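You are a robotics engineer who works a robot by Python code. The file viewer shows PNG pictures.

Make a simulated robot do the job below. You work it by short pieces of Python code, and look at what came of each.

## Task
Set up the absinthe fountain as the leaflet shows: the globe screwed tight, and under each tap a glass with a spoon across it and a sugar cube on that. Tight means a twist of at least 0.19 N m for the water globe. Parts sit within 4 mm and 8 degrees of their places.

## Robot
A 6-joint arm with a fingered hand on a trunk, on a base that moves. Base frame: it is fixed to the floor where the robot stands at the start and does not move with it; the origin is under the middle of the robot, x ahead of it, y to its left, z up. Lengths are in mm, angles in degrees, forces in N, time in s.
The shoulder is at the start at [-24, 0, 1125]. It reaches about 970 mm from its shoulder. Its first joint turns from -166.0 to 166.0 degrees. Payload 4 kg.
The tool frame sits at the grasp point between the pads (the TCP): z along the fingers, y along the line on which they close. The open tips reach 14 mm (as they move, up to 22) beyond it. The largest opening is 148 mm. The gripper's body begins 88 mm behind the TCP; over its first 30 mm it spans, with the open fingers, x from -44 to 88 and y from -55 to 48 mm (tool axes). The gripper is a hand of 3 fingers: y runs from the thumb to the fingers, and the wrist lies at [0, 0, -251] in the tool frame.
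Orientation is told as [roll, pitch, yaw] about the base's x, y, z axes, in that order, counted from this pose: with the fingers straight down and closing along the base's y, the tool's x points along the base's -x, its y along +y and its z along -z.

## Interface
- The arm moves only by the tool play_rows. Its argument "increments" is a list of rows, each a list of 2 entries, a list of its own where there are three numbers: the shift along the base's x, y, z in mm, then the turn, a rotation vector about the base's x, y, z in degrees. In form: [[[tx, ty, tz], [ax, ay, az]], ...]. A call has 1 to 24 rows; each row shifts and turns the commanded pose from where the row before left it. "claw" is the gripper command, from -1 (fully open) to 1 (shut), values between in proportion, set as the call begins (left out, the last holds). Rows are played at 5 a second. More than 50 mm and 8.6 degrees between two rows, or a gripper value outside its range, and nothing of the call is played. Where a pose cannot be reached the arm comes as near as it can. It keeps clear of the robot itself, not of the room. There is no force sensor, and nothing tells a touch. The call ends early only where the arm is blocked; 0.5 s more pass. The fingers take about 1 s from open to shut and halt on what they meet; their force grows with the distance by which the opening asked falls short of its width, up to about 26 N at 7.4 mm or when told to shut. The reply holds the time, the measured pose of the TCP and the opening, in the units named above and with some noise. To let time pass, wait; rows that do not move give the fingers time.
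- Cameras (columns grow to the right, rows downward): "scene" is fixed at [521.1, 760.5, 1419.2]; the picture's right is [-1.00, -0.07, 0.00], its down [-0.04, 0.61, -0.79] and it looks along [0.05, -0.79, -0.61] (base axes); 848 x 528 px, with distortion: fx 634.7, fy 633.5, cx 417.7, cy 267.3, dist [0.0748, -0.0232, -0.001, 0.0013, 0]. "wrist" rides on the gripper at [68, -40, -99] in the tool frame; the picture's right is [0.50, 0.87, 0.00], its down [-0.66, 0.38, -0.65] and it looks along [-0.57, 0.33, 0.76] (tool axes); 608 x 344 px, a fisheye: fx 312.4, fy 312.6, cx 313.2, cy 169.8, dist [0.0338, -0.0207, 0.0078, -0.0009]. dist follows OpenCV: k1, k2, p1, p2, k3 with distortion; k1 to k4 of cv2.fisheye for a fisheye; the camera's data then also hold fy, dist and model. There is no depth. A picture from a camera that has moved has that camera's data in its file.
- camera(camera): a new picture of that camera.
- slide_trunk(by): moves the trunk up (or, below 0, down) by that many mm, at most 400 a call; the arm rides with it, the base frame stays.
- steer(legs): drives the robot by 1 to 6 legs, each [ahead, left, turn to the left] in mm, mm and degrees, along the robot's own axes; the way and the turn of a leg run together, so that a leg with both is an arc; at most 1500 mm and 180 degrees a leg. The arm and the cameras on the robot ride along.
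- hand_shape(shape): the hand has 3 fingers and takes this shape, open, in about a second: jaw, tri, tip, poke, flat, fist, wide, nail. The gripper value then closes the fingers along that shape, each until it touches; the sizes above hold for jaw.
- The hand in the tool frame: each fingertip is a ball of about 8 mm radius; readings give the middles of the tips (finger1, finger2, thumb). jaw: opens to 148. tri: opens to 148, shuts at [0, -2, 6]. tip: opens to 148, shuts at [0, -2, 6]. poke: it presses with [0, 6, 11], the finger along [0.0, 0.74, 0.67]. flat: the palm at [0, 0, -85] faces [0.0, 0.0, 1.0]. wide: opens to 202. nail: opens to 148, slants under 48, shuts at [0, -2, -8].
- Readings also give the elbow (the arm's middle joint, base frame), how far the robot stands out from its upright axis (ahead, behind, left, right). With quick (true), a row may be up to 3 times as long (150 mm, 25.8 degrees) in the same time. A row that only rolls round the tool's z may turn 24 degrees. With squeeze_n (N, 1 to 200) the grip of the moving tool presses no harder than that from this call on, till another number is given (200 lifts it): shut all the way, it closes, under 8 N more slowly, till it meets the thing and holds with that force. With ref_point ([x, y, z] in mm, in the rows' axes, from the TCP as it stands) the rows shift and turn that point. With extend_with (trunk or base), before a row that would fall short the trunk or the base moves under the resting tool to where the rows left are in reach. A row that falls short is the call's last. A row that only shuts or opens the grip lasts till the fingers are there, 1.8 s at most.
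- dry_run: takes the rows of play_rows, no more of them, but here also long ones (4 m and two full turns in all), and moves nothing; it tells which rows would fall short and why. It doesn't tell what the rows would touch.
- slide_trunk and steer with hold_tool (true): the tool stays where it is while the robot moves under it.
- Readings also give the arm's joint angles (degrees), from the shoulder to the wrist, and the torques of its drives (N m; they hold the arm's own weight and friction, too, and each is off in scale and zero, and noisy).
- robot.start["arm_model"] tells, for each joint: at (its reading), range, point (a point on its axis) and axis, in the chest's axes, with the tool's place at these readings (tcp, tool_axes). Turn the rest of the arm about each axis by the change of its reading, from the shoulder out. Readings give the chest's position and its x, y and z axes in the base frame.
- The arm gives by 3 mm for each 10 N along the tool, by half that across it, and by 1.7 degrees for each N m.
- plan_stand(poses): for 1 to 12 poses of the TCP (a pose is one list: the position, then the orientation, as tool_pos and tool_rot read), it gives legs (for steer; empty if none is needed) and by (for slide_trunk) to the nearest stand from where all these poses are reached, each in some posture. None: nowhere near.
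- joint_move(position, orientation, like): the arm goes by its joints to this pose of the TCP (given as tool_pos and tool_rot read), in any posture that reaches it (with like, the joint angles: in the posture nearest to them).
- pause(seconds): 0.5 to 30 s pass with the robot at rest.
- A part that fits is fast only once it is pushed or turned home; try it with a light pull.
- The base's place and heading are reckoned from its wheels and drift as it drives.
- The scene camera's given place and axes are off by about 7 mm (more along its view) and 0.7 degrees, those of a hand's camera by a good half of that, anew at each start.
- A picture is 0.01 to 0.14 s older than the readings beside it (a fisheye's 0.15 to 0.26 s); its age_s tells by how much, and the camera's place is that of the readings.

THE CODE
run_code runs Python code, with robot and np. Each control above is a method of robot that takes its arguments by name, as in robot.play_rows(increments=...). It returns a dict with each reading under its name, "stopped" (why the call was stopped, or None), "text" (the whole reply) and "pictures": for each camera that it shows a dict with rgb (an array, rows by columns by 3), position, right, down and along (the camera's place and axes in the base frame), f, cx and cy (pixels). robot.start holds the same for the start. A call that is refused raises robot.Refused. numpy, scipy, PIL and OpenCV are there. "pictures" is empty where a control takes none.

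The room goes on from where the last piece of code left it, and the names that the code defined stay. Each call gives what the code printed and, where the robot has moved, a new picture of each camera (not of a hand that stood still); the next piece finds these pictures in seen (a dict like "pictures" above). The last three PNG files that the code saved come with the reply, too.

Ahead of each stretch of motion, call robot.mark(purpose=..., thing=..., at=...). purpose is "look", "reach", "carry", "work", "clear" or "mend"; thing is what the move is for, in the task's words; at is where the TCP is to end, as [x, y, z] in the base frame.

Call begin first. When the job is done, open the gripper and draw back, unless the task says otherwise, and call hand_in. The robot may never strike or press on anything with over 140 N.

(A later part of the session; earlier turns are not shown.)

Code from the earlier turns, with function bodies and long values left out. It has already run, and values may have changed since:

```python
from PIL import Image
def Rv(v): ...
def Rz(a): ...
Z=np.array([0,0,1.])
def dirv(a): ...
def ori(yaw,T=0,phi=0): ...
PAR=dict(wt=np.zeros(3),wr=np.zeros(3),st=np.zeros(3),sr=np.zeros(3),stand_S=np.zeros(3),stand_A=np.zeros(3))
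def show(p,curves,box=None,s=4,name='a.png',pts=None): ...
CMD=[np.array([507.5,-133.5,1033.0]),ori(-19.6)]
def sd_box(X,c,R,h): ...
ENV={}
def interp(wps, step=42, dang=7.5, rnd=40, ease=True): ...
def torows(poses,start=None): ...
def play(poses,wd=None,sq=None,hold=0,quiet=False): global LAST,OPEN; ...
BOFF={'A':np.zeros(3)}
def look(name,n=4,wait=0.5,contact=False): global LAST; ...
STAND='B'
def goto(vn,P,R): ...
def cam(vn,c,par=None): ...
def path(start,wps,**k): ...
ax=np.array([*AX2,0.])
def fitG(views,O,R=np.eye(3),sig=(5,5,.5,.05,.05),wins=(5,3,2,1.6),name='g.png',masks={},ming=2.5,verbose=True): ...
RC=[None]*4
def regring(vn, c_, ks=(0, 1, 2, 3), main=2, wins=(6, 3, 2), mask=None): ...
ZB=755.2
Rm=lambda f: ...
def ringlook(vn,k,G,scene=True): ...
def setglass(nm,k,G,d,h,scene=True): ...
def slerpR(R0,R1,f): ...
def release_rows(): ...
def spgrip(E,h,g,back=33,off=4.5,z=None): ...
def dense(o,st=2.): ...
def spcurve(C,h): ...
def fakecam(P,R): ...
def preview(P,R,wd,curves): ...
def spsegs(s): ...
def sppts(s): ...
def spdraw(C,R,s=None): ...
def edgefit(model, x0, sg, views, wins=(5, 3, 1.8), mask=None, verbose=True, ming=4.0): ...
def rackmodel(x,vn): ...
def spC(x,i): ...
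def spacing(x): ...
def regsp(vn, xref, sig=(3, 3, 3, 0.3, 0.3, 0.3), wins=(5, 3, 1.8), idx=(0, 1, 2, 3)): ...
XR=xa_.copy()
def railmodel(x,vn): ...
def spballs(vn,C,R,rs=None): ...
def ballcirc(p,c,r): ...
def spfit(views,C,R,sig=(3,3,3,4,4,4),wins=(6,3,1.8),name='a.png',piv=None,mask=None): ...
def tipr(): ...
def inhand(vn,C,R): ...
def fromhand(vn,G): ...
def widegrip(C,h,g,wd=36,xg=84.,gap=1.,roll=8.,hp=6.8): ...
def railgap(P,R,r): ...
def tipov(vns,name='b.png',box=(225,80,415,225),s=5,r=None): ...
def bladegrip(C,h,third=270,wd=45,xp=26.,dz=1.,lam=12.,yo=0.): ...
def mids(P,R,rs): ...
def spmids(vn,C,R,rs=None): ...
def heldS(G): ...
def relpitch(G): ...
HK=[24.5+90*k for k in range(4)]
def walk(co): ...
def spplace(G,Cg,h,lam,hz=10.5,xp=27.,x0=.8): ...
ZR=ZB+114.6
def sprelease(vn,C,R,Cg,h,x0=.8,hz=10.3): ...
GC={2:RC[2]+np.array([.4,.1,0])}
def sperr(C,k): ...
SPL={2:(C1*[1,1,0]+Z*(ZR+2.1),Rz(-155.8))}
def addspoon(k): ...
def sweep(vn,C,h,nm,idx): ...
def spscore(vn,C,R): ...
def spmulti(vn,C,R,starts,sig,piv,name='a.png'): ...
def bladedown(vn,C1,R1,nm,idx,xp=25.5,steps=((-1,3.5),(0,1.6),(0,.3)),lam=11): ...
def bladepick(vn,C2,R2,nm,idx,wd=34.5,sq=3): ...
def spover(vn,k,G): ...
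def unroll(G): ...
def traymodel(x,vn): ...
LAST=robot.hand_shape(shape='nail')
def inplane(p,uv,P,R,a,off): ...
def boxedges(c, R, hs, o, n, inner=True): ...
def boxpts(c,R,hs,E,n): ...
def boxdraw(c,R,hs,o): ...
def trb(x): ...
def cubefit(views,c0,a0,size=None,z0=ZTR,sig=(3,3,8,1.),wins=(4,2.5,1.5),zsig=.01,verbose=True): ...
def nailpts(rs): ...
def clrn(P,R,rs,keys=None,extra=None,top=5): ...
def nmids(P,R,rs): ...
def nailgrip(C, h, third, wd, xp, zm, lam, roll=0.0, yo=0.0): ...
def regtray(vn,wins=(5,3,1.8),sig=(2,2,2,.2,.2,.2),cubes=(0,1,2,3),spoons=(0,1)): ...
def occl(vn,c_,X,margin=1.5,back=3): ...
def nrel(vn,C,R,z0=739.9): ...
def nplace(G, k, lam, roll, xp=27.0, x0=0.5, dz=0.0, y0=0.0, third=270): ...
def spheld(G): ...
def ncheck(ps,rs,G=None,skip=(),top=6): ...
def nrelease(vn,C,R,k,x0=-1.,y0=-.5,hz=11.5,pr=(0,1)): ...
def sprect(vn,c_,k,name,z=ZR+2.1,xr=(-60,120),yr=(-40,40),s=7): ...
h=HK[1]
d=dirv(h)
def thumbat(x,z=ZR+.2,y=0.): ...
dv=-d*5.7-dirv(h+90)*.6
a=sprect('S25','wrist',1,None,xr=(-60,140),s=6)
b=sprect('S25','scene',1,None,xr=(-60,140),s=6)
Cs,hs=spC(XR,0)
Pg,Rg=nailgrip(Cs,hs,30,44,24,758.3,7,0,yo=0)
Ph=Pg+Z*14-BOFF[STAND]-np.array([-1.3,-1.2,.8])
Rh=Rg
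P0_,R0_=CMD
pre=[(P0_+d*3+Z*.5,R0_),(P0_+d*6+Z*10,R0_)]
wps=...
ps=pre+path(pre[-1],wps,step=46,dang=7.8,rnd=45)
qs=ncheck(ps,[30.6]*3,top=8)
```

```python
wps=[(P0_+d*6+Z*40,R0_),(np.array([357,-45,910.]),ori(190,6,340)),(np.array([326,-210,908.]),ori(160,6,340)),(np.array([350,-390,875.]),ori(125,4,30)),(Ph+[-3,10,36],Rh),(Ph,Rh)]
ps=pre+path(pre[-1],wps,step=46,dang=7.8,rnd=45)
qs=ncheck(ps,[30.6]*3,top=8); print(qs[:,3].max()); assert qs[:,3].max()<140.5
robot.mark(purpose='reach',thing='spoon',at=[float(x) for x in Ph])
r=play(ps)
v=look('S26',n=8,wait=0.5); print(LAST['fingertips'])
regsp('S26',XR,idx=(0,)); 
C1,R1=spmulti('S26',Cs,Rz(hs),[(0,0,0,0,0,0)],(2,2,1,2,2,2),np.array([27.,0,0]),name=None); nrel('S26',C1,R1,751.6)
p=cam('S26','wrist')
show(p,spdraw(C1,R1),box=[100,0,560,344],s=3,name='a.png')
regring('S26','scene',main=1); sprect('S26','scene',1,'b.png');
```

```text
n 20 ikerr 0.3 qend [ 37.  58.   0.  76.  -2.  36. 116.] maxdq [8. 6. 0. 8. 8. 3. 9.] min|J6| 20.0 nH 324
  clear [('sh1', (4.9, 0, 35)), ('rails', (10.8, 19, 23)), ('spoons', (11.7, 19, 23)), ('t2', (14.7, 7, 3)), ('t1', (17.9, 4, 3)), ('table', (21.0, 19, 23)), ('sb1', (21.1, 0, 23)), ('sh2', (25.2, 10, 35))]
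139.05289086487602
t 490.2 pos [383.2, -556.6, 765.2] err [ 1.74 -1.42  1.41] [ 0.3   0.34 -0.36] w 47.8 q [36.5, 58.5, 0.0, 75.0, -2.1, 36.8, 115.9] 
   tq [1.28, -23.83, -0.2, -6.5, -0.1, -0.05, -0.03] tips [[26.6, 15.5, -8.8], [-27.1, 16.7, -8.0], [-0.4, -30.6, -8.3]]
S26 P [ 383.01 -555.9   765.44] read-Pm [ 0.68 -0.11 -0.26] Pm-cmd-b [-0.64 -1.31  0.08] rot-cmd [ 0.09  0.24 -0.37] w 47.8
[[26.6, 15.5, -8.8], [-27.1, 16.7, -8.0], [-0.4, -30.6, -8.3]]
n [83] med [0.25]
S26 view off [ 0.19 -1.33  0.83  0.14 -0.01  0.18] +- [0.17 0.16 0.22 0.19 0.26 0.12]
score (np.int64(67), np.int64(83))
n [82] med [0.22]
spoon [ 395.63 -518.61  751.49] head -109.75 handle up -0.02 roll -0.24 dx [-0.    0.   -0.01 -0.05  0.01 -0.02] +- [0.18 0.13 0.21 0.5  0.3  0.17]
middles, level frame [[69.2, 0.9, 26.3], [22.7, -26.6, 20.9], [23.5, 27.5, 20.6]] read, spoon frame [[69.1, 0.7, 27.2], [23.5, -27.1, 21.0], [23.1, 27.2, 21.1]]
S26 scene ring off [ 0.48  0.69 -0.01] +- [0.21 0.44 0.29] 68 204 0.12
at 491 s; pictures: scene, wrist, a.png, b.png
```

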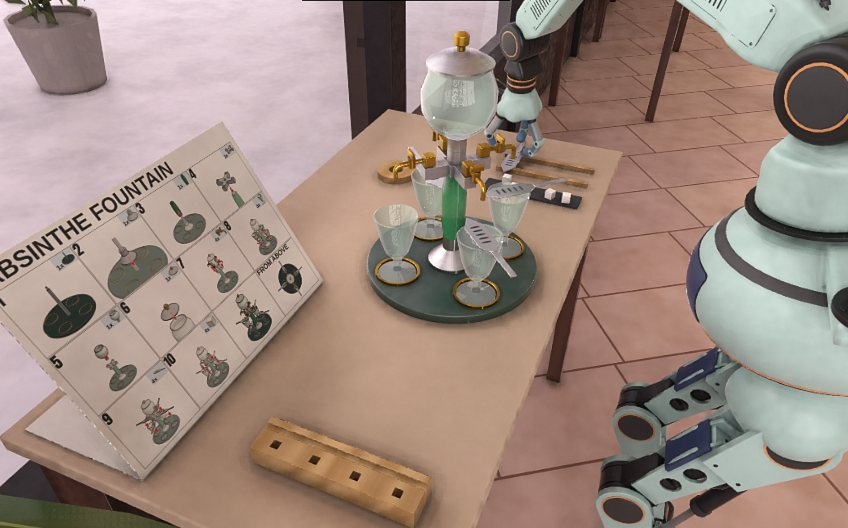

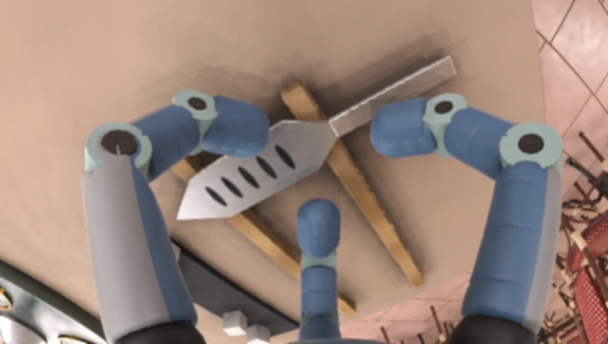

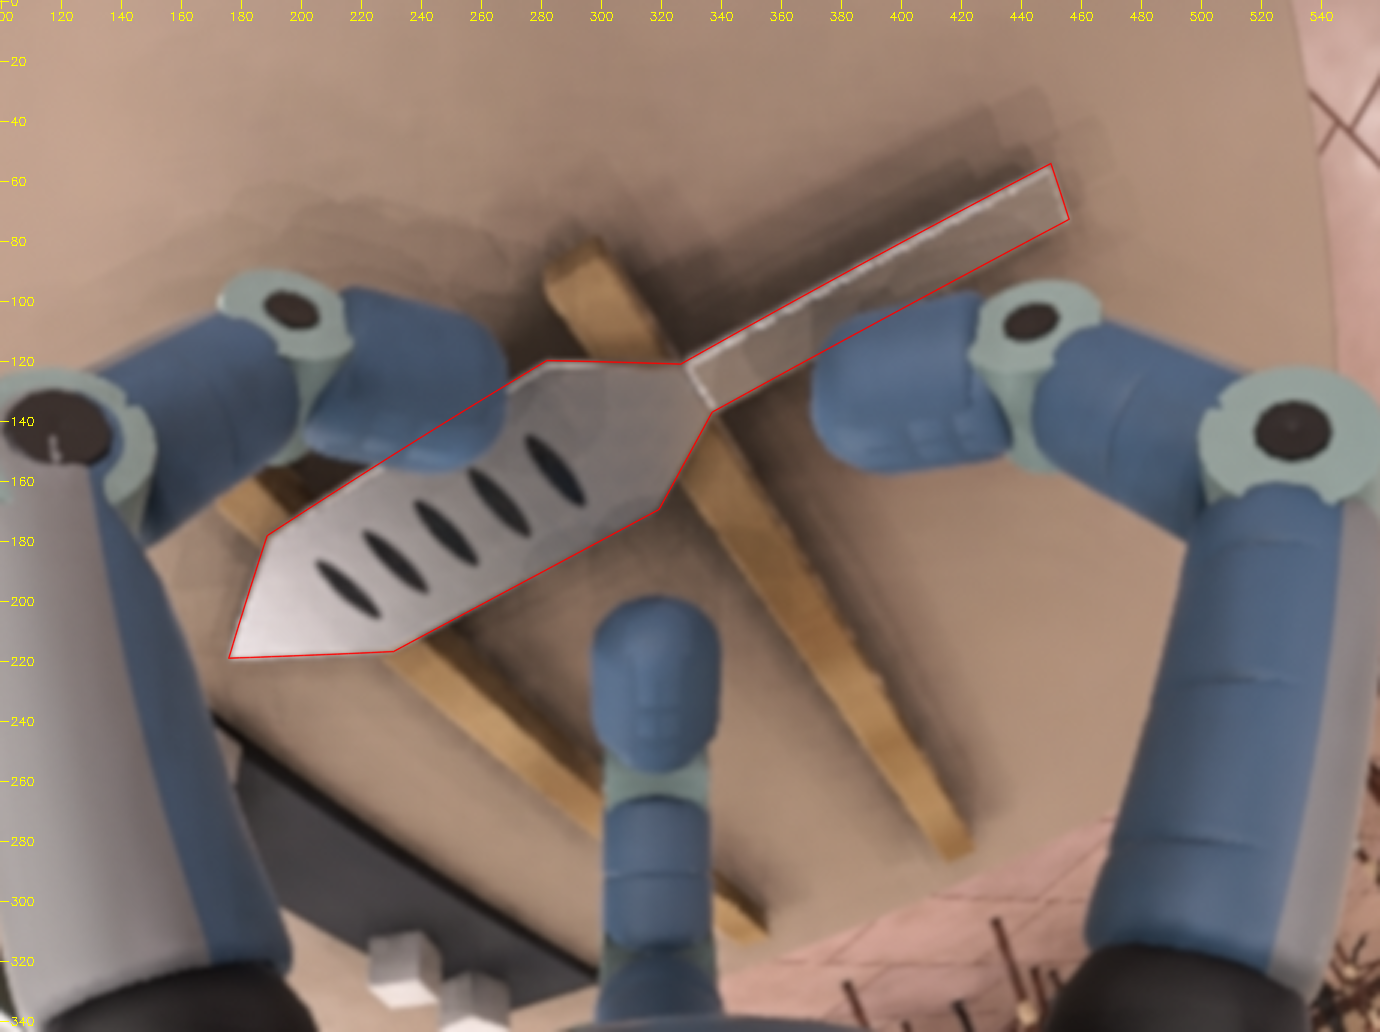

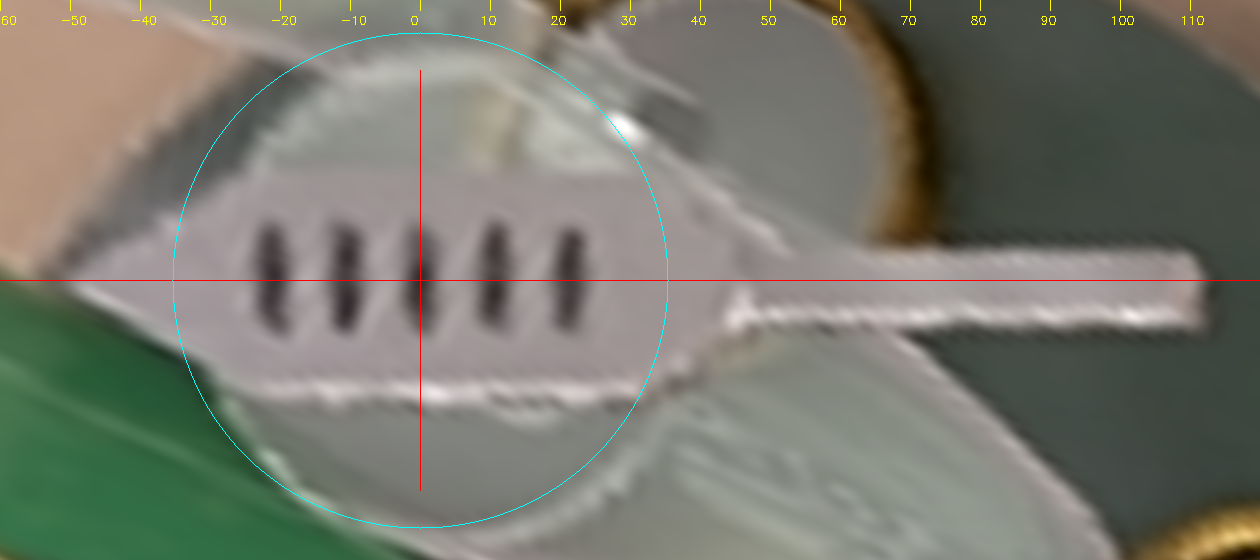

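```python
Pg,Rg=nailgrip(C1,hs,30,45.5,23.5,758.1,7,0,yo=-.4)
Pc,Rc=goto('S26',Pg,Rg); P0_,R0_=CMD
robot.mark(purpose='reach',thing='spoon',at=[float(x) for x in Pc])
r=play([(P0_+(Pc-P0_)*np.array([a,a,b]),slerpR(R0_,Rc,a)) for a,b in((.7,.42),(1,.75),(1,.92),(1,1))])
v=look('S27',n=8,wait=0.5); print(LAST['fingertips'])
regsp('S27',XR,idx=(0,)); nrel('S27',Cs,Rz(hs),751.6)
p=cam('S27','wrist')
show(p,spdraw(Cs,Rz(hs)),box=[100,0,560,344],s=3,name='a.png');
```

```text
t 491.8 pos [382.4, -554.8, 752.6] err [2.24 0.11 3.05] [ 0.35  0.44 -0.45] w 47.8 q [36.5, 59.8, 0.0, 75.0, -2.3, 35.3, 116.1] 
   tq [1.44, -23.26, -0.34, -6.97, -0.05, -0.08, -0.13] tips [[26.6, 15.5, -8.8], [-27.1, 16.7, -8.0], [-0.4, -30.6, -8.3]]
S27 P [ 382.19 -554.57  751.26] read-Pm [ 0.3  -0.39  1.29] Pm-cmd-b [0.04 0.2  0.17] rot-cmd [ 0.35  0.49 -0.41] w 47.8
[[26.6, 15.5, -8.8], [-27.1, 16.7, -8.0], [-0.4, -30.6, -8.3]]
n [71] med [0.24]
S27 view off [-0.97 -1.51  0.38  0.27  0.    0.12] +- [0.16 0.13 0.22 0.17 0.25 0.13]
middles, level frame [[68.7, -1.3, 11.6], [22.3, -28.9, 6.3], [23.0, 25.2, 6.0]] read, spoon frame [[68.6, -1.5, 12.4], [23.1, -29.3, 6.4], [22.6, 25.0, 6.3]]
at 492 s; pictures: scene, wrist, a.png
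```

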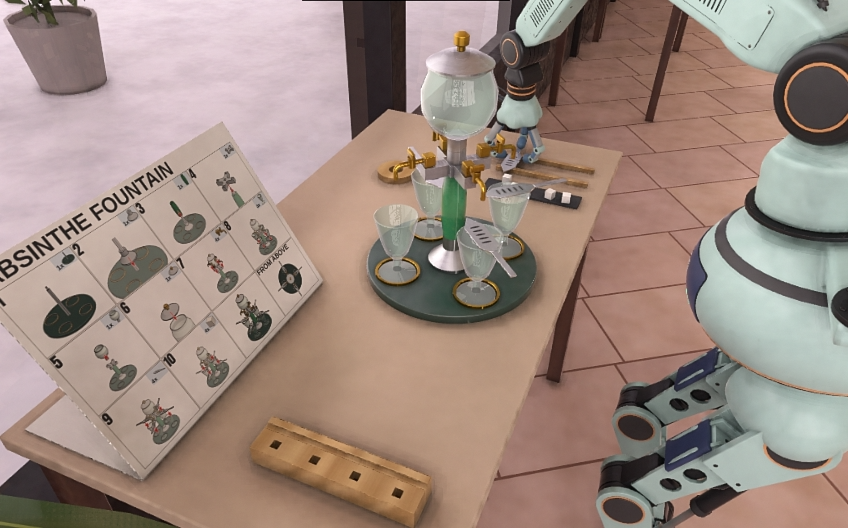

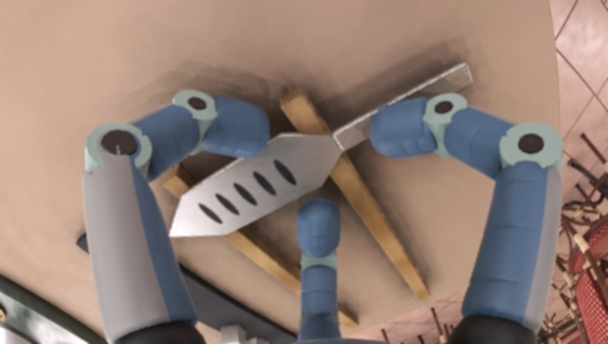

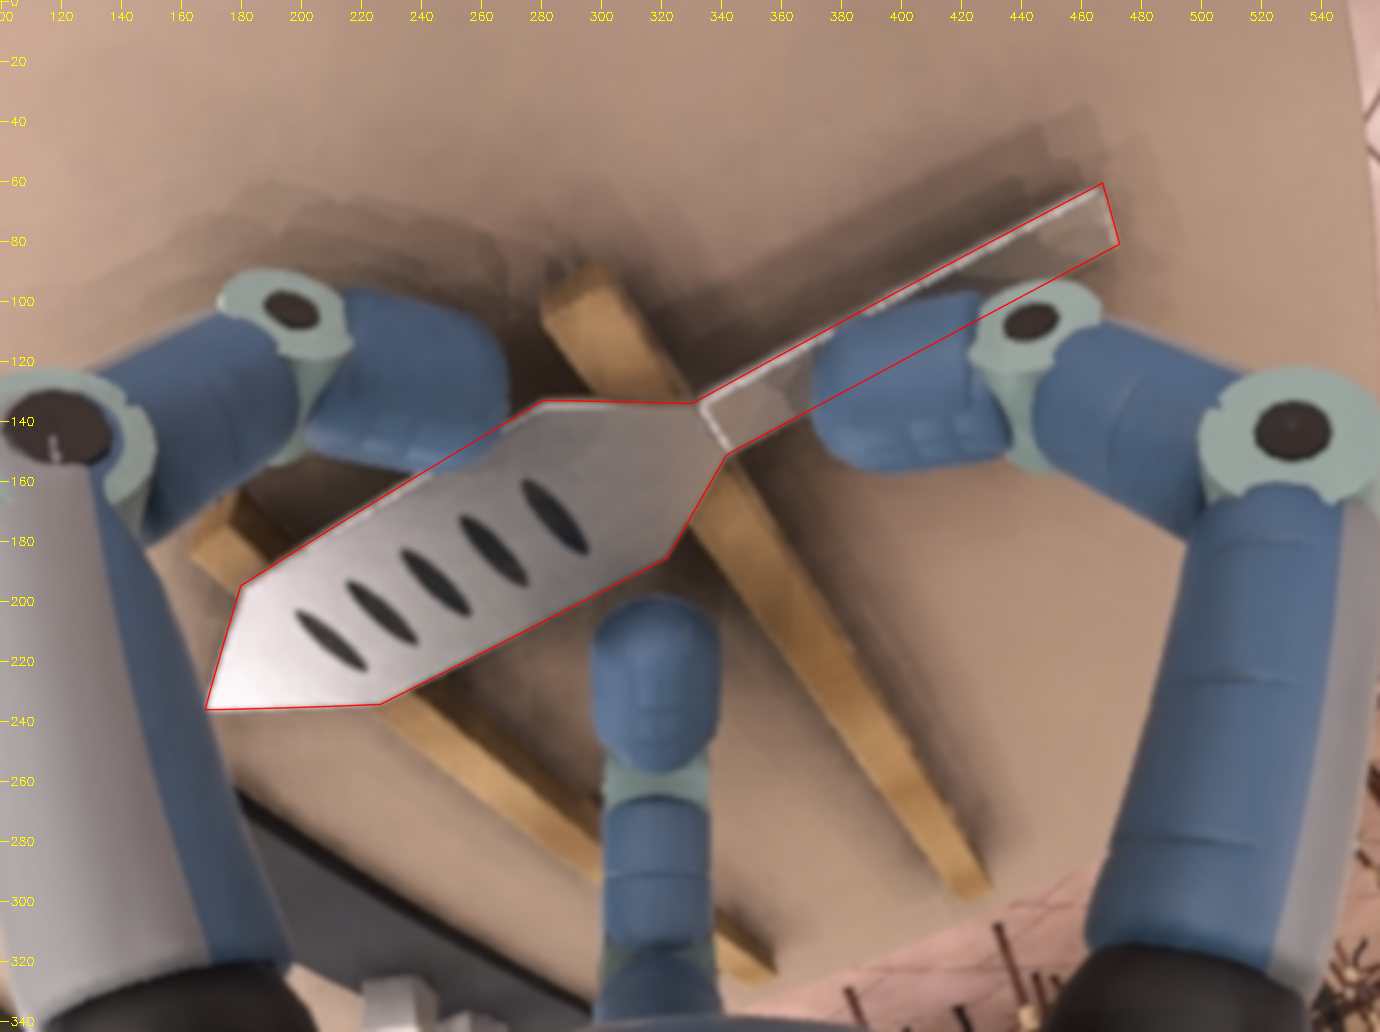

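```python
r=play([tuple(CMD)],wd=22,sq=5,hold=1); print(LAST['fingertips'])
if 24<LAST['width']<42:
    P0_,R0_=CMD
    robot.mark(purpose='carry',thing='spoon',at=[float(x) for x in P0_+Z*16])
    r=play([(P0_+Z*z_,R0_) for z_ in (3,9,16)])
v=look('S28',n=6,wait=0.5); print(LAST['fingertips']); PAR['e_S28']=PAR['e_S27'].copy()
G=inhand('S27',Cs,Rz(hs))
C2,R2=spmulti('S28',*fromhand('S28',G),[(dx,-1.5,dz,r_,0,0) for dx in (0,2) for dz in (0,-2) for r_ in (-5,0,5)],(3,3,3,6,6,3),np.array([27.,0,0])); nrel('S28',C2,R2,751.6)
```

```text
t 493.3 pos [382.4, -554.8, 752.5] err [2.24 0.11 2.95] [ 0.35  0.44 -0.45] w 30.4 q [36.5, 59.8, 0.0, 75.0, -2.2, 35.3, 116.0] 
   tq [1.76, -23.1, -0.4, -7.01, -0.06, -0.11, -0.05] tips [[16.1, 8.7, -10.2], [-19.0, 13.1, -8.3], [-0.4, -25.3, -8.3]]
[[16.1, 8.7, -10.2], [-19.0, 13.1, -8.3], [-0.4, -25.3, -8.3]]
t 494.3 pos [382.4, -555.1, 767.1] err [ 2.24 -0.19  1.55] [ 0.35  0.44 -0.45] w 28.8 q [36.6, 57.9, 0.0, 75.8, -2.2, 36.2, 115.9] 
   tq [1.58, -23.16, -0.68, -6.98, 0.01, 0.06, -0.13] tips [[14.0, 8.6, -11.4], [-19.7, 13.0, -8.0], [-0.4, -25.3, -8.3]]
S28 P [ 381.91 -555.2   766.68] read-Pm [0.7  0.21 0.41] Pm-cmd-b [-0.36 -0.71 -0.66] rot-cmd [ 0.35  0.46 -0.42] w 28.7
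[[14.0, 8.6, -11.4], [-19.7, 13.0, -8.0], [-0.4, -25.3, -8.3]]
score (np.int64(44), np.int64(60))
n [52] med [0.19]
spoon [ 391.23 -518.51  761.87] head -111.08 handle up -0.19 roll -1.55 dx [-0.05 -0.25 -0.47 -0.63  0.27 -0.24] +- [0.3  0.52 0.83 0.8  0.63 0.4 ]
middles, level frame [[53.7, 4.1, 25.3], [26.1, -17.0, 22.2], [24.4, 25.3, 21.8]] read, spoon frame [[53.3, 3.1, 18.7], [27.3, -18.0, 11.6], [24.0, 24.8, 12.5]]
at 495 s; pictures: scene, wrist, a.png
```

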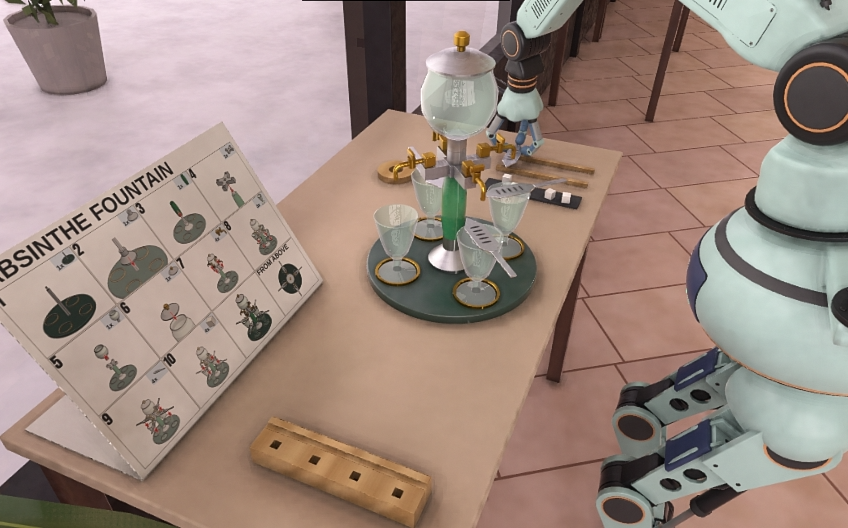

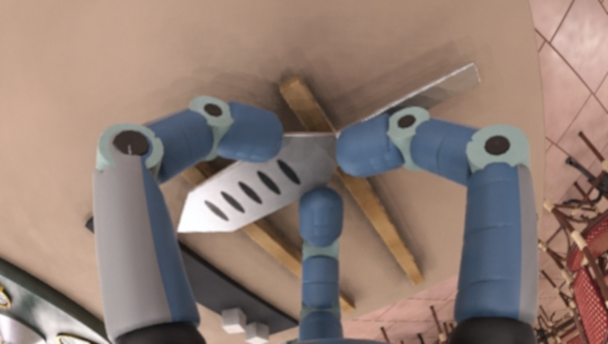

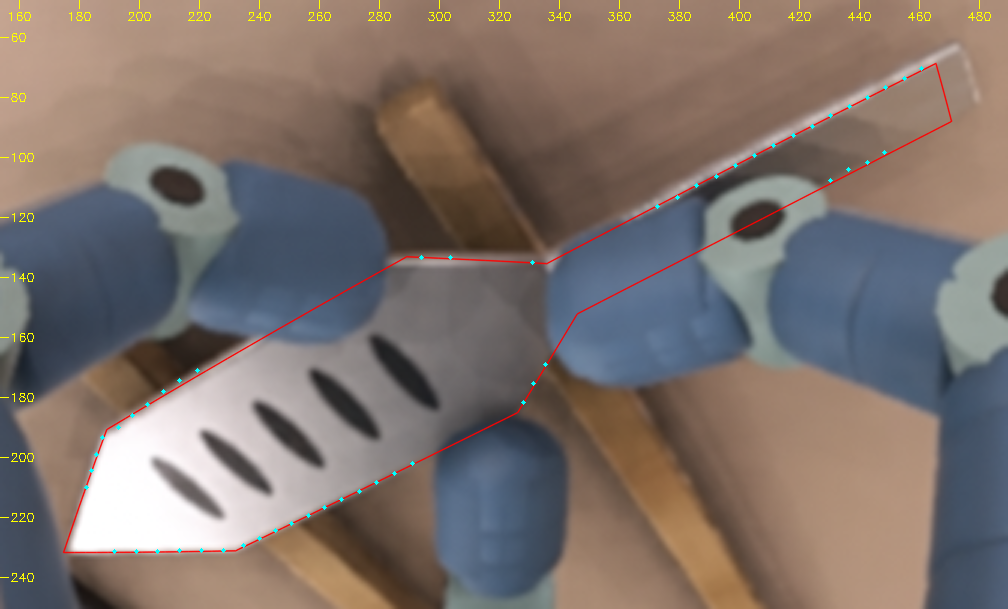

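```python
v=look('S29',n=8,wait=1.0); print(LAST['fingertips']); PAR['e_S29']=PAR['e_S27'].copy()
C2,R2=spmulti('S29',*fromhand('S29',G),[(dx,-1.5,dz,r_,a_,0) for dx in (1,3) for dz in (0,1.5) for r_ in (-4,4) for a_ in (-3,0,-6)],(2,2,1.5,6,4,3),np.array([27.,0,0])); nrel('S29',C2,R2,751.6)
```

```text
S29 P [ 381.91 -555.21  766.68] read-Pm [0.7  0.22 0.42] Pm-cmd-b [-0.35 -0.71 -0.67] rot-cmd [ 0.35  0.46 -0.42] w 28.7
[[14.0, 8.6, -11.4], [-19.7, 13.0, -8.0], [-0.4, -25.3, -8.3]]
score (np.int64(43), np.int64(63))
n [51] med [0.2]
spoon [ 392.33 -522.44  765.78] head -110.82 handle up -0.09 roll 1.96 dx [ 0.15 -0.02 -0.07 -0.1   0.17 -0.14] +- [0.25 0.15 0.22 0.54 0.35 0.24]
middles, level frame [[50.5, 1.4, 25.3], [22.8, -19.5, 22.2], [21.2, 22.8, 21.8]] read, spoon frame [[50.1, 1.5, 14.6], [24.0, -19.9, 8.8], [20.9, 22.9, 7.1]]
at 496 s; pictures: scene, wrist, a.png
```

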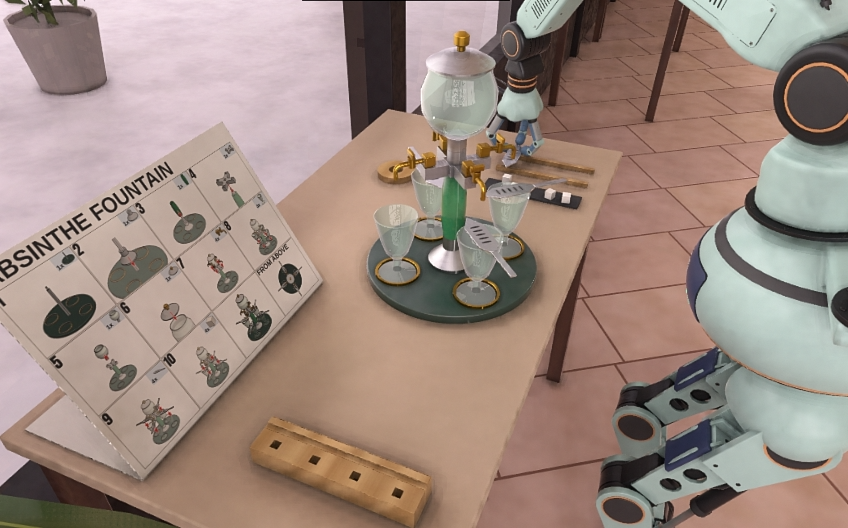

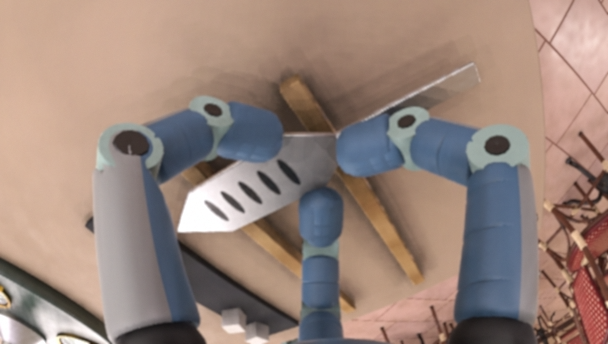

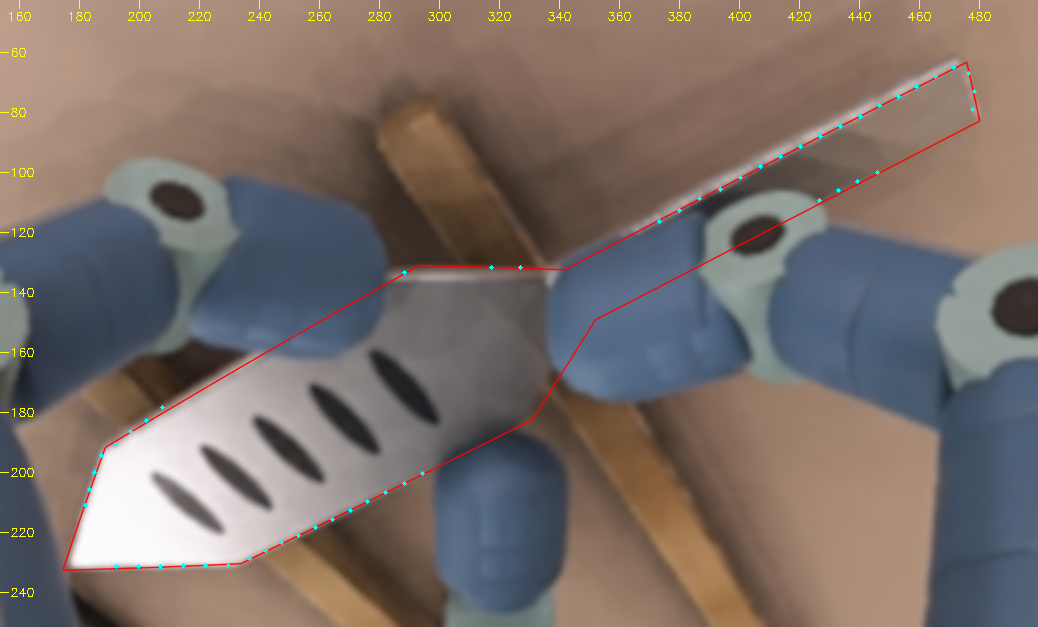

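```python
def slotpts(pitch=10.6,a=2.05,b=8.3,x0=2.2):
    t=np.radians(np.r_[np.arange(-60,61,20),np.arange(120,241,20),82,98,262,278]); P=[];T=[]
    for k in range(-2,3):
        P.append(np.c_[x0+k*pitch+a*np.cos(t),b*np.sin(t),0*t]); T.append(np.c_[-a*np.sin(t),b*np.cos(t),0*t])
    T=np.vstack(T); return np.vstack(P),T/np.linalg.norm(T,axis=1)[:,None]
def sptop(side,wb=15.2,wh=4.5,xt=-48.6,xa=-22.7,xb=32.3,xj=48.5,xe=111.):
    V_=np.array([[xt,0],[xa,wb],[xb,wb],[xj,wh],[xe,wh],[xe,-wh]])*[1,side]; P=[];T=[]
    for a,b,n in zip(V_[:-1],V_[1:],(7,12,4,12,4)):
        for t in (np.arange(n)+.7)/(n+.4): P.append([*(a+(b-a)*t),0]); T.append([*((b-a)/np.linalg.norm(b-a)),0])
    return np.array(P),np.array(T)
def spfit2(vn,C,R,sig=(3,3,3,5,4,4),wins=(3.5,2.5,1.6),name='a.png',c_='wrist'):
    o=(cam(vn,c_)['position']-C)@R; side=-np.sign(o[1]); a,b=slotpts(),sptop(side); P=np.vstack([a[0],b[0]]); T=np.vstack([a[1],b[1]]); piv=np.array([20.,0,0])
    def pose(x): R2=R@Rv(x[3:]); return C+R@(x[:3]+piv)-R2@piv,R2
    def m(x,vn_): C2,R2=pose(x); return C2+P@R2.T,T@R2.T
    x,sd,uvs=edgefit(m,np.zeros(6),sig,[(vn,c_,1)],wins=wins); C2,R2=pose(x)
    print('spoon',C2,'head',np.degrees(np.arctan2(R2[1,0],R2[0,0])).round(2),'handle up',np.degrees(np.arcsin(R2[2,0])).round(2),'roll',np.degrees(np.arcsin(R2[2,1])).round(2),'dx',x,'+-',sd)
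    if name: show(cam(vn,c_),[q[None] for q in (C2+P@R2.T)[::1]][:0]+[C2+np.array([[-48.6,0,0],[-22.7,15.2,0],[32.3,15.2,0],[48.5,4.5,0],[111,4.5,0],[111,-4.5,0],[48.5,-4.5,0],[32.3,-15.2,0],[-22.7,-15.2,0],[-48.6,0,0]])@R2.T],s=4,name=name,pts=uvs[0])
    return C2,R2
Ca,Ra_=spfit2('S23',GC[1]*[1,1,0]+d*1.0+Z*(ZR+2.1),Rz(114.7),name=None); print(sperr(Ca,1))
Cb,Rb_=spfit2('S27',Cs,Rz(hs),name=None); Cb,Rb_=spfit2('S27',Cb,Rb_,name='b.png')
C3,R3=spfit2('S29',C2,R2,name=None); C3,R3=spfit2('S29',C3,R3); nrel('S29',C3,R3,751.6)
C3b,R3b=spfit2('S28',C3,R3,name=None)
```

```text
n [100] med [0.36]
spoon [475.44 -47.29 872.16] head 114.87 handle up -0.51 roll -1.58 dx [ 0.23  0.26  0.08 -1.58  0.51  0.18] +- [0.13 0.15 0.2  0.67 0.25 0.19]
[1.2 0.2]
n [118] med [0.28]
spoon [ 394.87 -517.85  751.53] head -109.88 handle up -0.3 roll 0.0 dx [-0.51 -1.04 -0.18  0.    0.3  -0.12] +- [0.08 0.1  0.11 0.42 0.15 0.16]
n [118] med [0.27]
spoon [ 394.86 -517.84  751.52] head -109.86 handle up -0.3 roll 0.02 dx [-0.   -0.   -0.    0.01 -0.    0.02] +- [0.08 0.1  0.11 0.42 0.15 0.16]
n [47] med [0.28]
spoon [ 393.08 -522.53  767.62] head -111.58 handle up -1.36 roll 0.8 dx [-0.19  0.52  1.38 -1.15  1.25 -0.79] +- [0.2  0.18 0.18 0.71 0.3  0.27]
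n [113] med [0.23]
spoon [ 392.55 -519.13  765.04] head -108.1 handle up 3.36 roll -0.85 dx [-3.01 -0.54 -1.   -1.6  -4.73  3.47] +- [0.08 0.11 0.11 0.46 0.16 0.16]
middles, level frame [[53.7, -0.2, 25.3], [25.0, -19.8, 22.2], [25.5, 22.6, 21.8]] read, spoon frame [[54.1, -0.8, 12.1], [26.7, -20.6, 7.0], [25.6, 22.3, 7.5]]
n [113] med [0.23]
spoon [ 392.55 -519.11  765.01] head -108.1 handle up 3.4 roll -1.07 dx [-0.03 -0.   -0.01 -0.22 -0.03  0.  ] +- [0.08 0.11 0.1  0.46 0.15 0.17]
at 496 s; pictures: b.png, a.png
```

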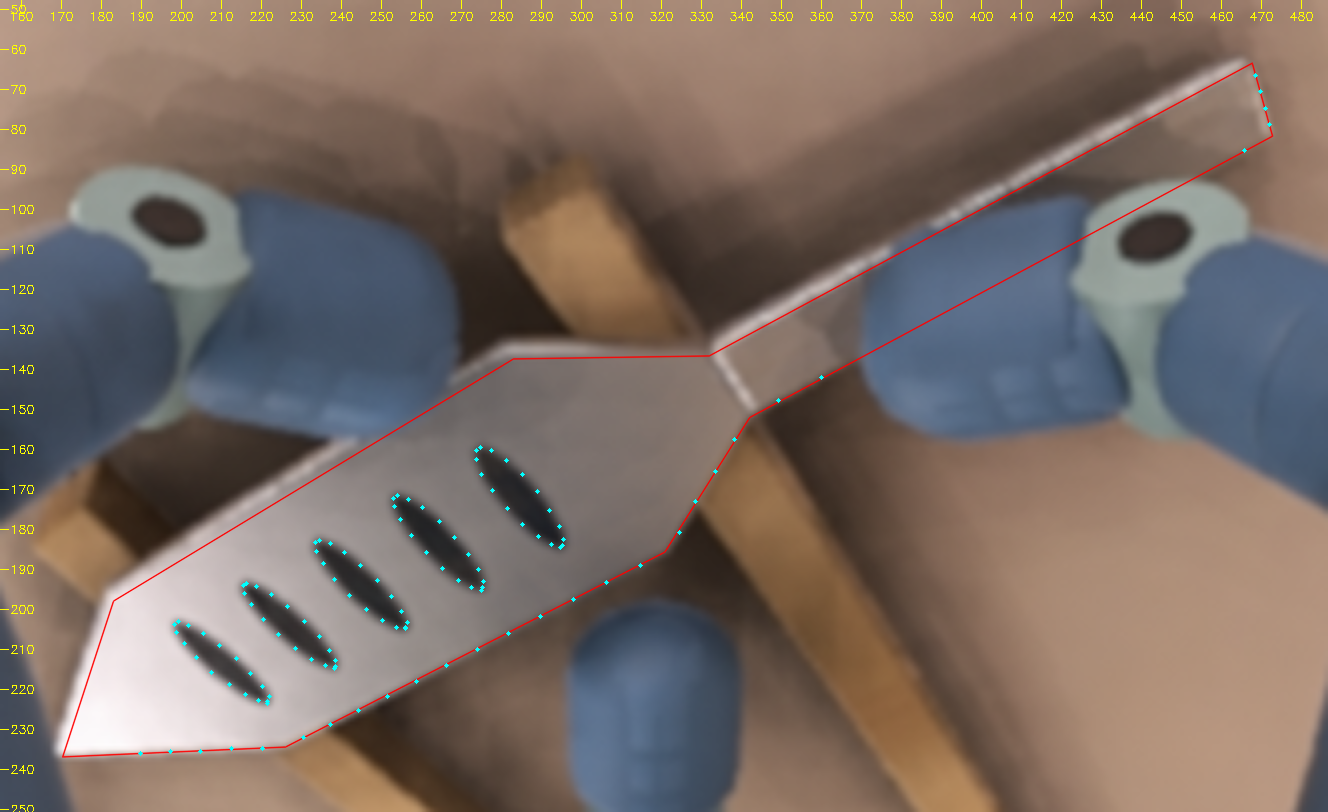

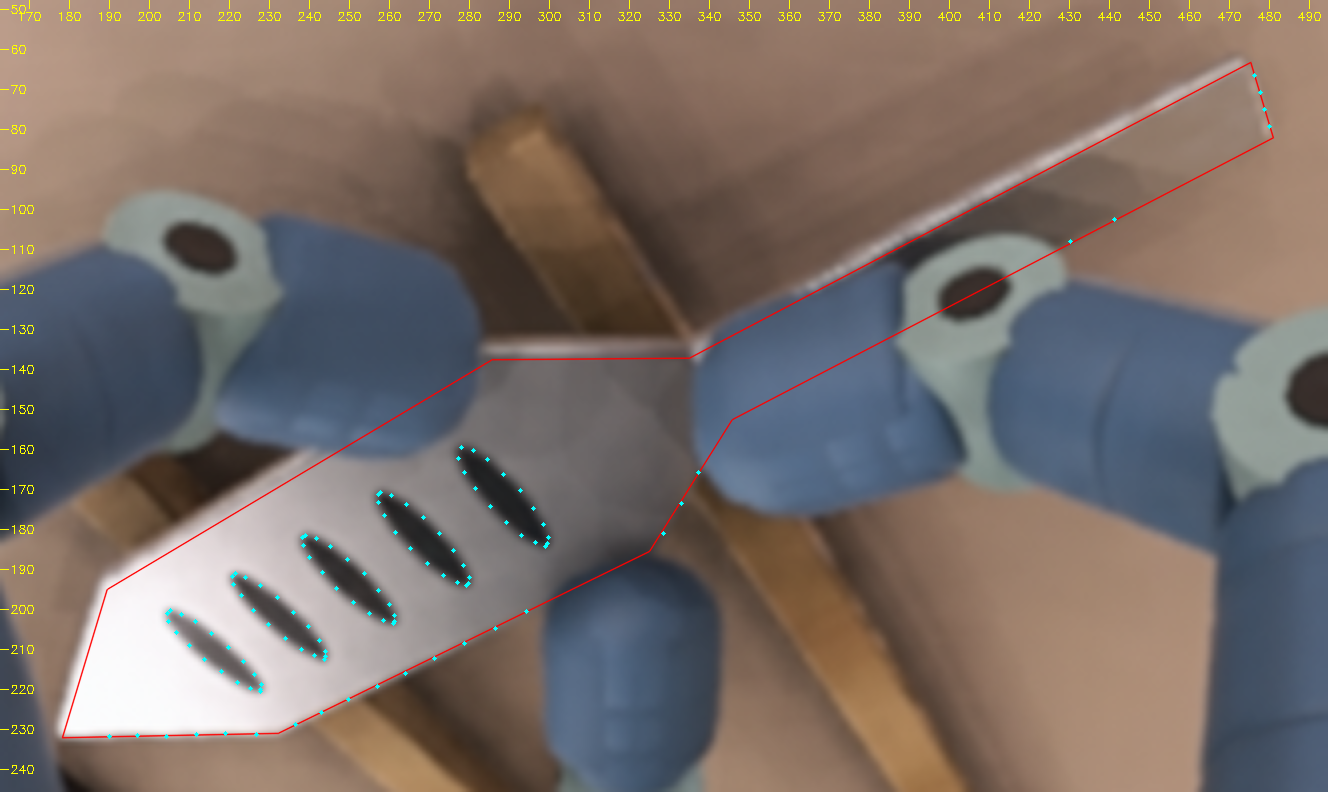

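```python
G=inhand('S29',C3,R3)
for lam in (-4,-5.5,-7):
    P_,R_=nplace(G,0,lam,0,dz=1,third=30); Rs_=R_@G[1]; C_=P_+R_@G[0]
    print(lam,P_,'pitch',np.degrees(np.arcsin(Rs_[2,0])).round(1),'roll',np.degrees(np.arcsin(Rs_[2,1])).round(1),'corner z',[float((C_+Rs_@[31.5,y,-2]-Z*ZR)[2].round(1)) for y in(-16,16)],clrn(P_,R_,[24]*3,('t0','globe','g0'),top=2))
Pf,Rf=nplace(G,0,-5.5,0,dz=1,third=30)
Ph,Rh=Pf+Z*13+dirv(HK[0])*1.-BOFF[STAND],Rf
P0_,R0_=CMD
for zt,rr,ln in ((1000,190,5),(960,220,5),(920,240,8),(905,250,12)):
    a_=ax*[1,1,0] if len(ax)==3 else np.r_[ax,0]
    wps=[(P0_+[8,10,45],ori(103,6,70)),(a_+dirv(-88)*290+Z*(zt-40),ori(135,0,0)),(a_+dirv(-45)*(rr+10)+Z*zt,ori(175,ln,-20)),(a_+dirv(-2)*rr+Z*zt,ori(212,ln,0)),(a_+dirv(24)*170+Z*915,Rh),(Ph,Rh)]
    ps=interp(wps,step=42,dang=7.5,rnd=50); print(zt,rr,ln)
    qs=ncheck(ps,[24]*3,G,skip=('spoons','rails'),top=5)
a_=np.r_[ax[:2],0]
wps=[(P0_+[-2,12,45],ori(103,6,70)),(np.array([325,-370,893.]),ori(125,3,0)),(np.array([318,-210,903.]),ori(145,6,340)),(np.array([350,-50,903.]),ori(168,6,340)),(np.array([460,50,903.]),ori(192,2,0)),(np.array([620,20,903.]),ori(222,4,24)),(Ph+dirv(24.5)*15+Z*10,Rh),(Ph,Rh)]
ps=interp(wps,step=42,dang=7.5,rnd=50); qs=ncheck(ps,[24]*3,G,skip=('spoons','rails'),top=5); print(qs[:,3].max())
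```

```text
-4 [643.31 -81.4  872.28] pitch -7.3 roll -0.2 corner z [1.6, 1.6] [(0.4, 'g0', 23), (5.7, 't0', 196)]
-5.5 [643.33 -81.39 871.99] pitch -8.8 roll -0.1 corner z [1.5, 1.5] [(0.4, 'g0', 23), (7.4, 't0', 204)]
-7 [643.34 -81.38 871.7 ] pitch -10.3 roll -0.1 corner z [1.4, 1.4] [(0.4, 'g0', 23), (9.3, 't0', 204)]
1000 190 5
n 22 ikerr 0.0 qend [-15.  44.   0.  79.  -5.  55.  36.] maxdq [3. 4. 0. 8. 1. 7. 5.] min|J6| 36.0 nH 413
  clear [('t0', (-3.3, 19, 346)), ('g0', (13.4, 21, 23)), ('crossA', (17.1, 20, 351)), ('cu0', (27.3, 0, 351)), ('col', (31.0, 21, 351))]
960 220 5
n 22 ikerr 0.1 qend [-15.  44.   0.  79.  -5.  55.  36.] maxdq [ 3.  5.  0. 12.  1.  7.  4.] min|J6| 36.0 nH 413
  clear [('t0', (-1.2, 19, 347)), ('g0', (13.4, 21, 23)), ('crossA', (17.3, 20, 351)), ('cu0', (26.9, 0, 351)), ('col', (31.0, 21, 351))]
920 240 8
n 21 ikerr 20.5 qend [-15.  44.   0.  79.  -5.  55.  36.] maxdq [ 3. 17.  0. 27.  1. 20.  5.] min|J6| 36.0 nH 413
  clear [('lid', (-50.5, 14, 415)), ('globe', (-40.6, 12, 415)), ('t0', (2.7, 18, 348)), ('leaflet', (10.2, 16, 396)), ('g0', (13.4, 20, 23))]
905 250 12
n 22 ikerr 539.1 qend [-13. 118.   0.   2.  -3. 115.  20.] maxdq [ 3. 33.  0. 25.  2. 17. 23.] min|J6| 36.0 nH 413
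  clear [('table', (-74.7, 18, 420)), ('base', (-58.5, 19, 419)), ('g1', (-56.2, 19, 416)), ('globe', (-49.1, 17, 415)), ('ring0', (-39.0, 18, 419))]
n 25 ikerr 0.0 qend [-15.  44.   0.  79.  -5.  55.  36.] maxdq [8. 6. 0. 9. 2. 5. 9.] min|J6| 26.0 nH 413
  clear [('t0', (10.2, 22, 15)), ('t1', (11.4, 15, 3)), ('g0', (13.4, 24, 23)), ('t2', (19.8, 10, 428)), ('sb2', (19.9, 11, 396))]
140.31754609609953
at 496 s; pictures: none, as the robot has not moved
```

```python
for zt,rr,ln in ((950,215,2),(935,215,0),(920,205,0),(910,195,0),(935,200,0)):
    wps=[(P0_+[8,10,45],ori(103,6,70)),(a_+dirv(-88)*290+Z*(zt-25),ori(135,0,0)),(a_+dirv(-48)*(rr+15)+Z*zt,ori(172,ln,-20)),(a_+dirv(-8)*rr+Z*zt,ori(207,ln,0)),(a_+dirv(22)*190+Z*905,slerpR(ori(230,0,0),Rh,.5)),(Ph,Rh)]
    ps=interp(wps,step=42,dang=7.5,rnd=45); print(zt,rr,ln)
    qs=ncheck(ps,[24]*3,G,skip=('spoons','rails'),top=9); print(qs[:,3].min())
```

```text
950 215 2
n 22 ikerr 0.0 qend [-15.  44.   0.  79.  -5.  55.  36.] maxdq [3. 4. 0. 8. 1. 4. 5.] min|J6| 36.0 nH 413
  clear [('g0', (13.4, 21, 23)), ('t0', (16.5, 19, 350)), ('crossA', (25.2, 20, 351)), ('cu0', (27.0, 0, 351)), ('col', (31.0, 21, 351)), ('leaflet', (34.0, 17, 395)), ('t3', (41.2, 10, 351)), ('rod', (41.9, 21, 351)), ('tray', (42.1, 0, 351))]
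45.09041910512143
935 215 0
n 22 ikerr 0.0 qend [-15.  44.   0.  79.  -5.  55.  36.] maxdq [3. 4. 0. 8. 1. 4. 4.] min|J6| 36.0 nH 413
  clear [('g0', (13.4, 21, 23)), ('t0', (17.5, 19, 350)), ('crossA', (25.2, 20, 351)), ('cu0', (26.9, 0, 351)), ('leaflet', (30.6, 17, 395)), ('col', (31.0, 21, 351)), ('t3', (40.5, 10, 351)), ('lid', (41.1, 15, 417)), ('rod', (41.9, 21, 351))]
50.293076874211394
920 205 0
n 22 ikerr 0.0 qend [-15.  44.   0.  79.  -5.  55.  36.] maxdq [3. 4. 0. 8. 1. 3. 5.] min|J6| 36.0 nH 413
  clear [('g0', (13.4, 21, 23)), ('t0', (18.3, 19, 350)), ('crossA', (25.2, 20, 351)), ('cu0', (26.7, 0, 351)), ('col', (31.0, 21, 351)), ('leaflet', (31.8, 17, 395)), ('t3', (33.5, 11, 351)), ('lid', (35.0, 15, 417)), ('sh3', (35.2, 8, 35))]
55.179027267579876
910 195 0
n 22 ikerr 0.0 qend [-15.  44.   0.  79.  -5.  55.  36.] maxdq [3. 3. 0. 7. 1. 3. 5.] min|J6| 36.0 nH 413
  clear [('g0', (13.4, 21, 23)), ('t0', (18.6, 21, 200)), ('sh3', (24.4, 8, 35)), ('crossA', (25.2, 20, 351)), ('cu0', (26.7, 0, 351)), ('t3', (29.9, 11, 351)), ('col', (31.0, 21, 351)), ('lid', (31.5, 15, 417)), ('sb3', (33.8, 9, 346))]
59.361131529364826
935 200 0
n 22 ikerr 0.0 qend [-15.  44.   0.  79.  -5.  55.  36.] maxdq [3. 4. 0. 8. 1. 4. 5.] min|J6| 36.0 nH 413
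  clear [('g0', (13.4, 21, 23)), ('t0', (17.4, 19, 350)), ('crossA', (25.2, 20, 351)), ('cu0', (26.9, 0, 351)), ('t3', (27.8, 11, 351)), ('col', (31.0, 21, 351)), ('leaflet', (38.4, 17, 395)), ('rod', (41.9, 21, 351)), ('tray', (42.0, 0, 351))]
56.69810238682478
at 496 s; pictures: none, as the robot has not moved
```

```python
zt,rr,ln=932,205,0
wps=[(P0_+[8,10,45],ori(103,6,70)),(a_+dirv(-88)*290+Z*(zt-25),ori(135,0,0)),(a_+dirv(-48)*(rr+15)+Z*zt,ori(172,ln,-20)),(a_+dirv(-8)*rr+Z*zt,ori(207,ln,0)),(a_+dirv(22)*188+Z*903,slerpR(ori(230,0,0),Rh,.5)),(Ph,Rh)]
ps=interp(wps,step=42,dang=7.5,rnd=45)
qs=ncheck(ps,[24]*3,G,skip=('spoons','rails'),top=9)
dr=robot.dry_run(increments=torows(ps)); print(dr['text'][:300])
robot.mark(purpose='carry',thing='spoon',at=[float(x) for x in Ph])
r=play(ps)
v=look('S30',n=6,wait=0.5); print(LAST['fingertips'])
regring('S30','wrist',main=0); regring('S30','scene',main=0)
C4,R4=spfit2('S30',*fromhand('S30',G)); nrel('S30',C4,R4,ZR); print(sperr(C4,0))
O_,_=fitG([('S30','wrist',1),('S30','scene',1)],RC[0]*[1,1,0]+Z*(ZB+.5),sig=(1.5,1.5,.3,.05,.05),wins=(3,1.8),name='b.png'); print('glass off',O_-RC[0])
```

```text
n 22 ikerr 0.0 qend [-15.  44.   0.  79.  -5.  55.  36.] maxdq [3. 4. 0. 8. 1. 3. 5.] min|J6| 36.0 nH 413
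  clear [('g0', (13.4, 21, 23)), ('t0', (18.6, 21, 200)), ('crossA', (25.6, 20, 351)), ('cu0', (26.8, 0, 351)), ('col', (31.0, 21, 351)), ('t3', (32.1, 11, 351)), ('leaflet', (35.4, 17, 396)), ('rod', (41.9, 21, 351)), ('tray', (41.9, 0, 351))]
every row is in reach
fingertips at the last pose, as now bent (base frame): [[660.0, -75.0, 894.0], [643.0, -105.0, 894.0], [625.0, -66.0, 894.0]]
t 500.7 pos [643.3, -80.8, 884.8] err [1.06 0.38 1.41] [-0.17 -0.32 -0.31] w 26.6 q [-15.0, 43.9, 0.0, 79.1, -5.7, 54.3, 36.4] 
   tq [-1.15, -21.61, -0.23, -7.04, 0.1, 0.22, -0.11] tips [[14.0, 8.6, -11.4], [-14.2, 9.0, -11.2], [0.0, -21.4, -9.5]]
S30 P [643.45 -81.16 884.92] read-Pm [ 0.48  0.73 -0.29] Pm-cmd-b [-1.12 -0.26 -0.1 ] rot-cmd [-0.13 -0.25 -0.37] w 21.9
[[16.3, 8.8, -7.6], [-16.4, 8.3, -8.0], [-0.2, -19.7, -7.7]]
S30 wrist ring off [-0.22 -0.08  0.11] +- [0.14 0.22 0.57] 40 99 0.14
S30 scene ring off [ 0.39  0.99 -0.03] +- [0.21 0.46 0.29] 68 202 0.11
n [32] med [0.51]
spoon [607.16 -97.3  890.3 ] head 23.65 handle up -6.74 roll 3.42 dx [-1.37 -1.48 -0.27  3.86 -1.93 -0.47] +- [0.66 0.84 1.17 1.02 0.79 0.65]
middles, level frame [[58.6, 1.5, 21.5], [30.6, -13.8, 24.1], [30.7, 19.2, 24.0]] read, spoon frame [[58.0, 2.5, 7.3], [29.1, -12.8, 7.9], [29.9, 19.4, 5.6]]
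[-1.4  0.7]
glass [608.58 -96.72 755.82] tilt [0.02 0.01] dx [-0.19  0.65  0.12  0.02  0.01] +- [0.12 0.17 0.25 0.05 0.05] n [120, 163] med [0.49, 0.41]
glass off [-0.21  0.67  1.82]
at 501 s; pictures: scene, wrist, a.png, b.png
```

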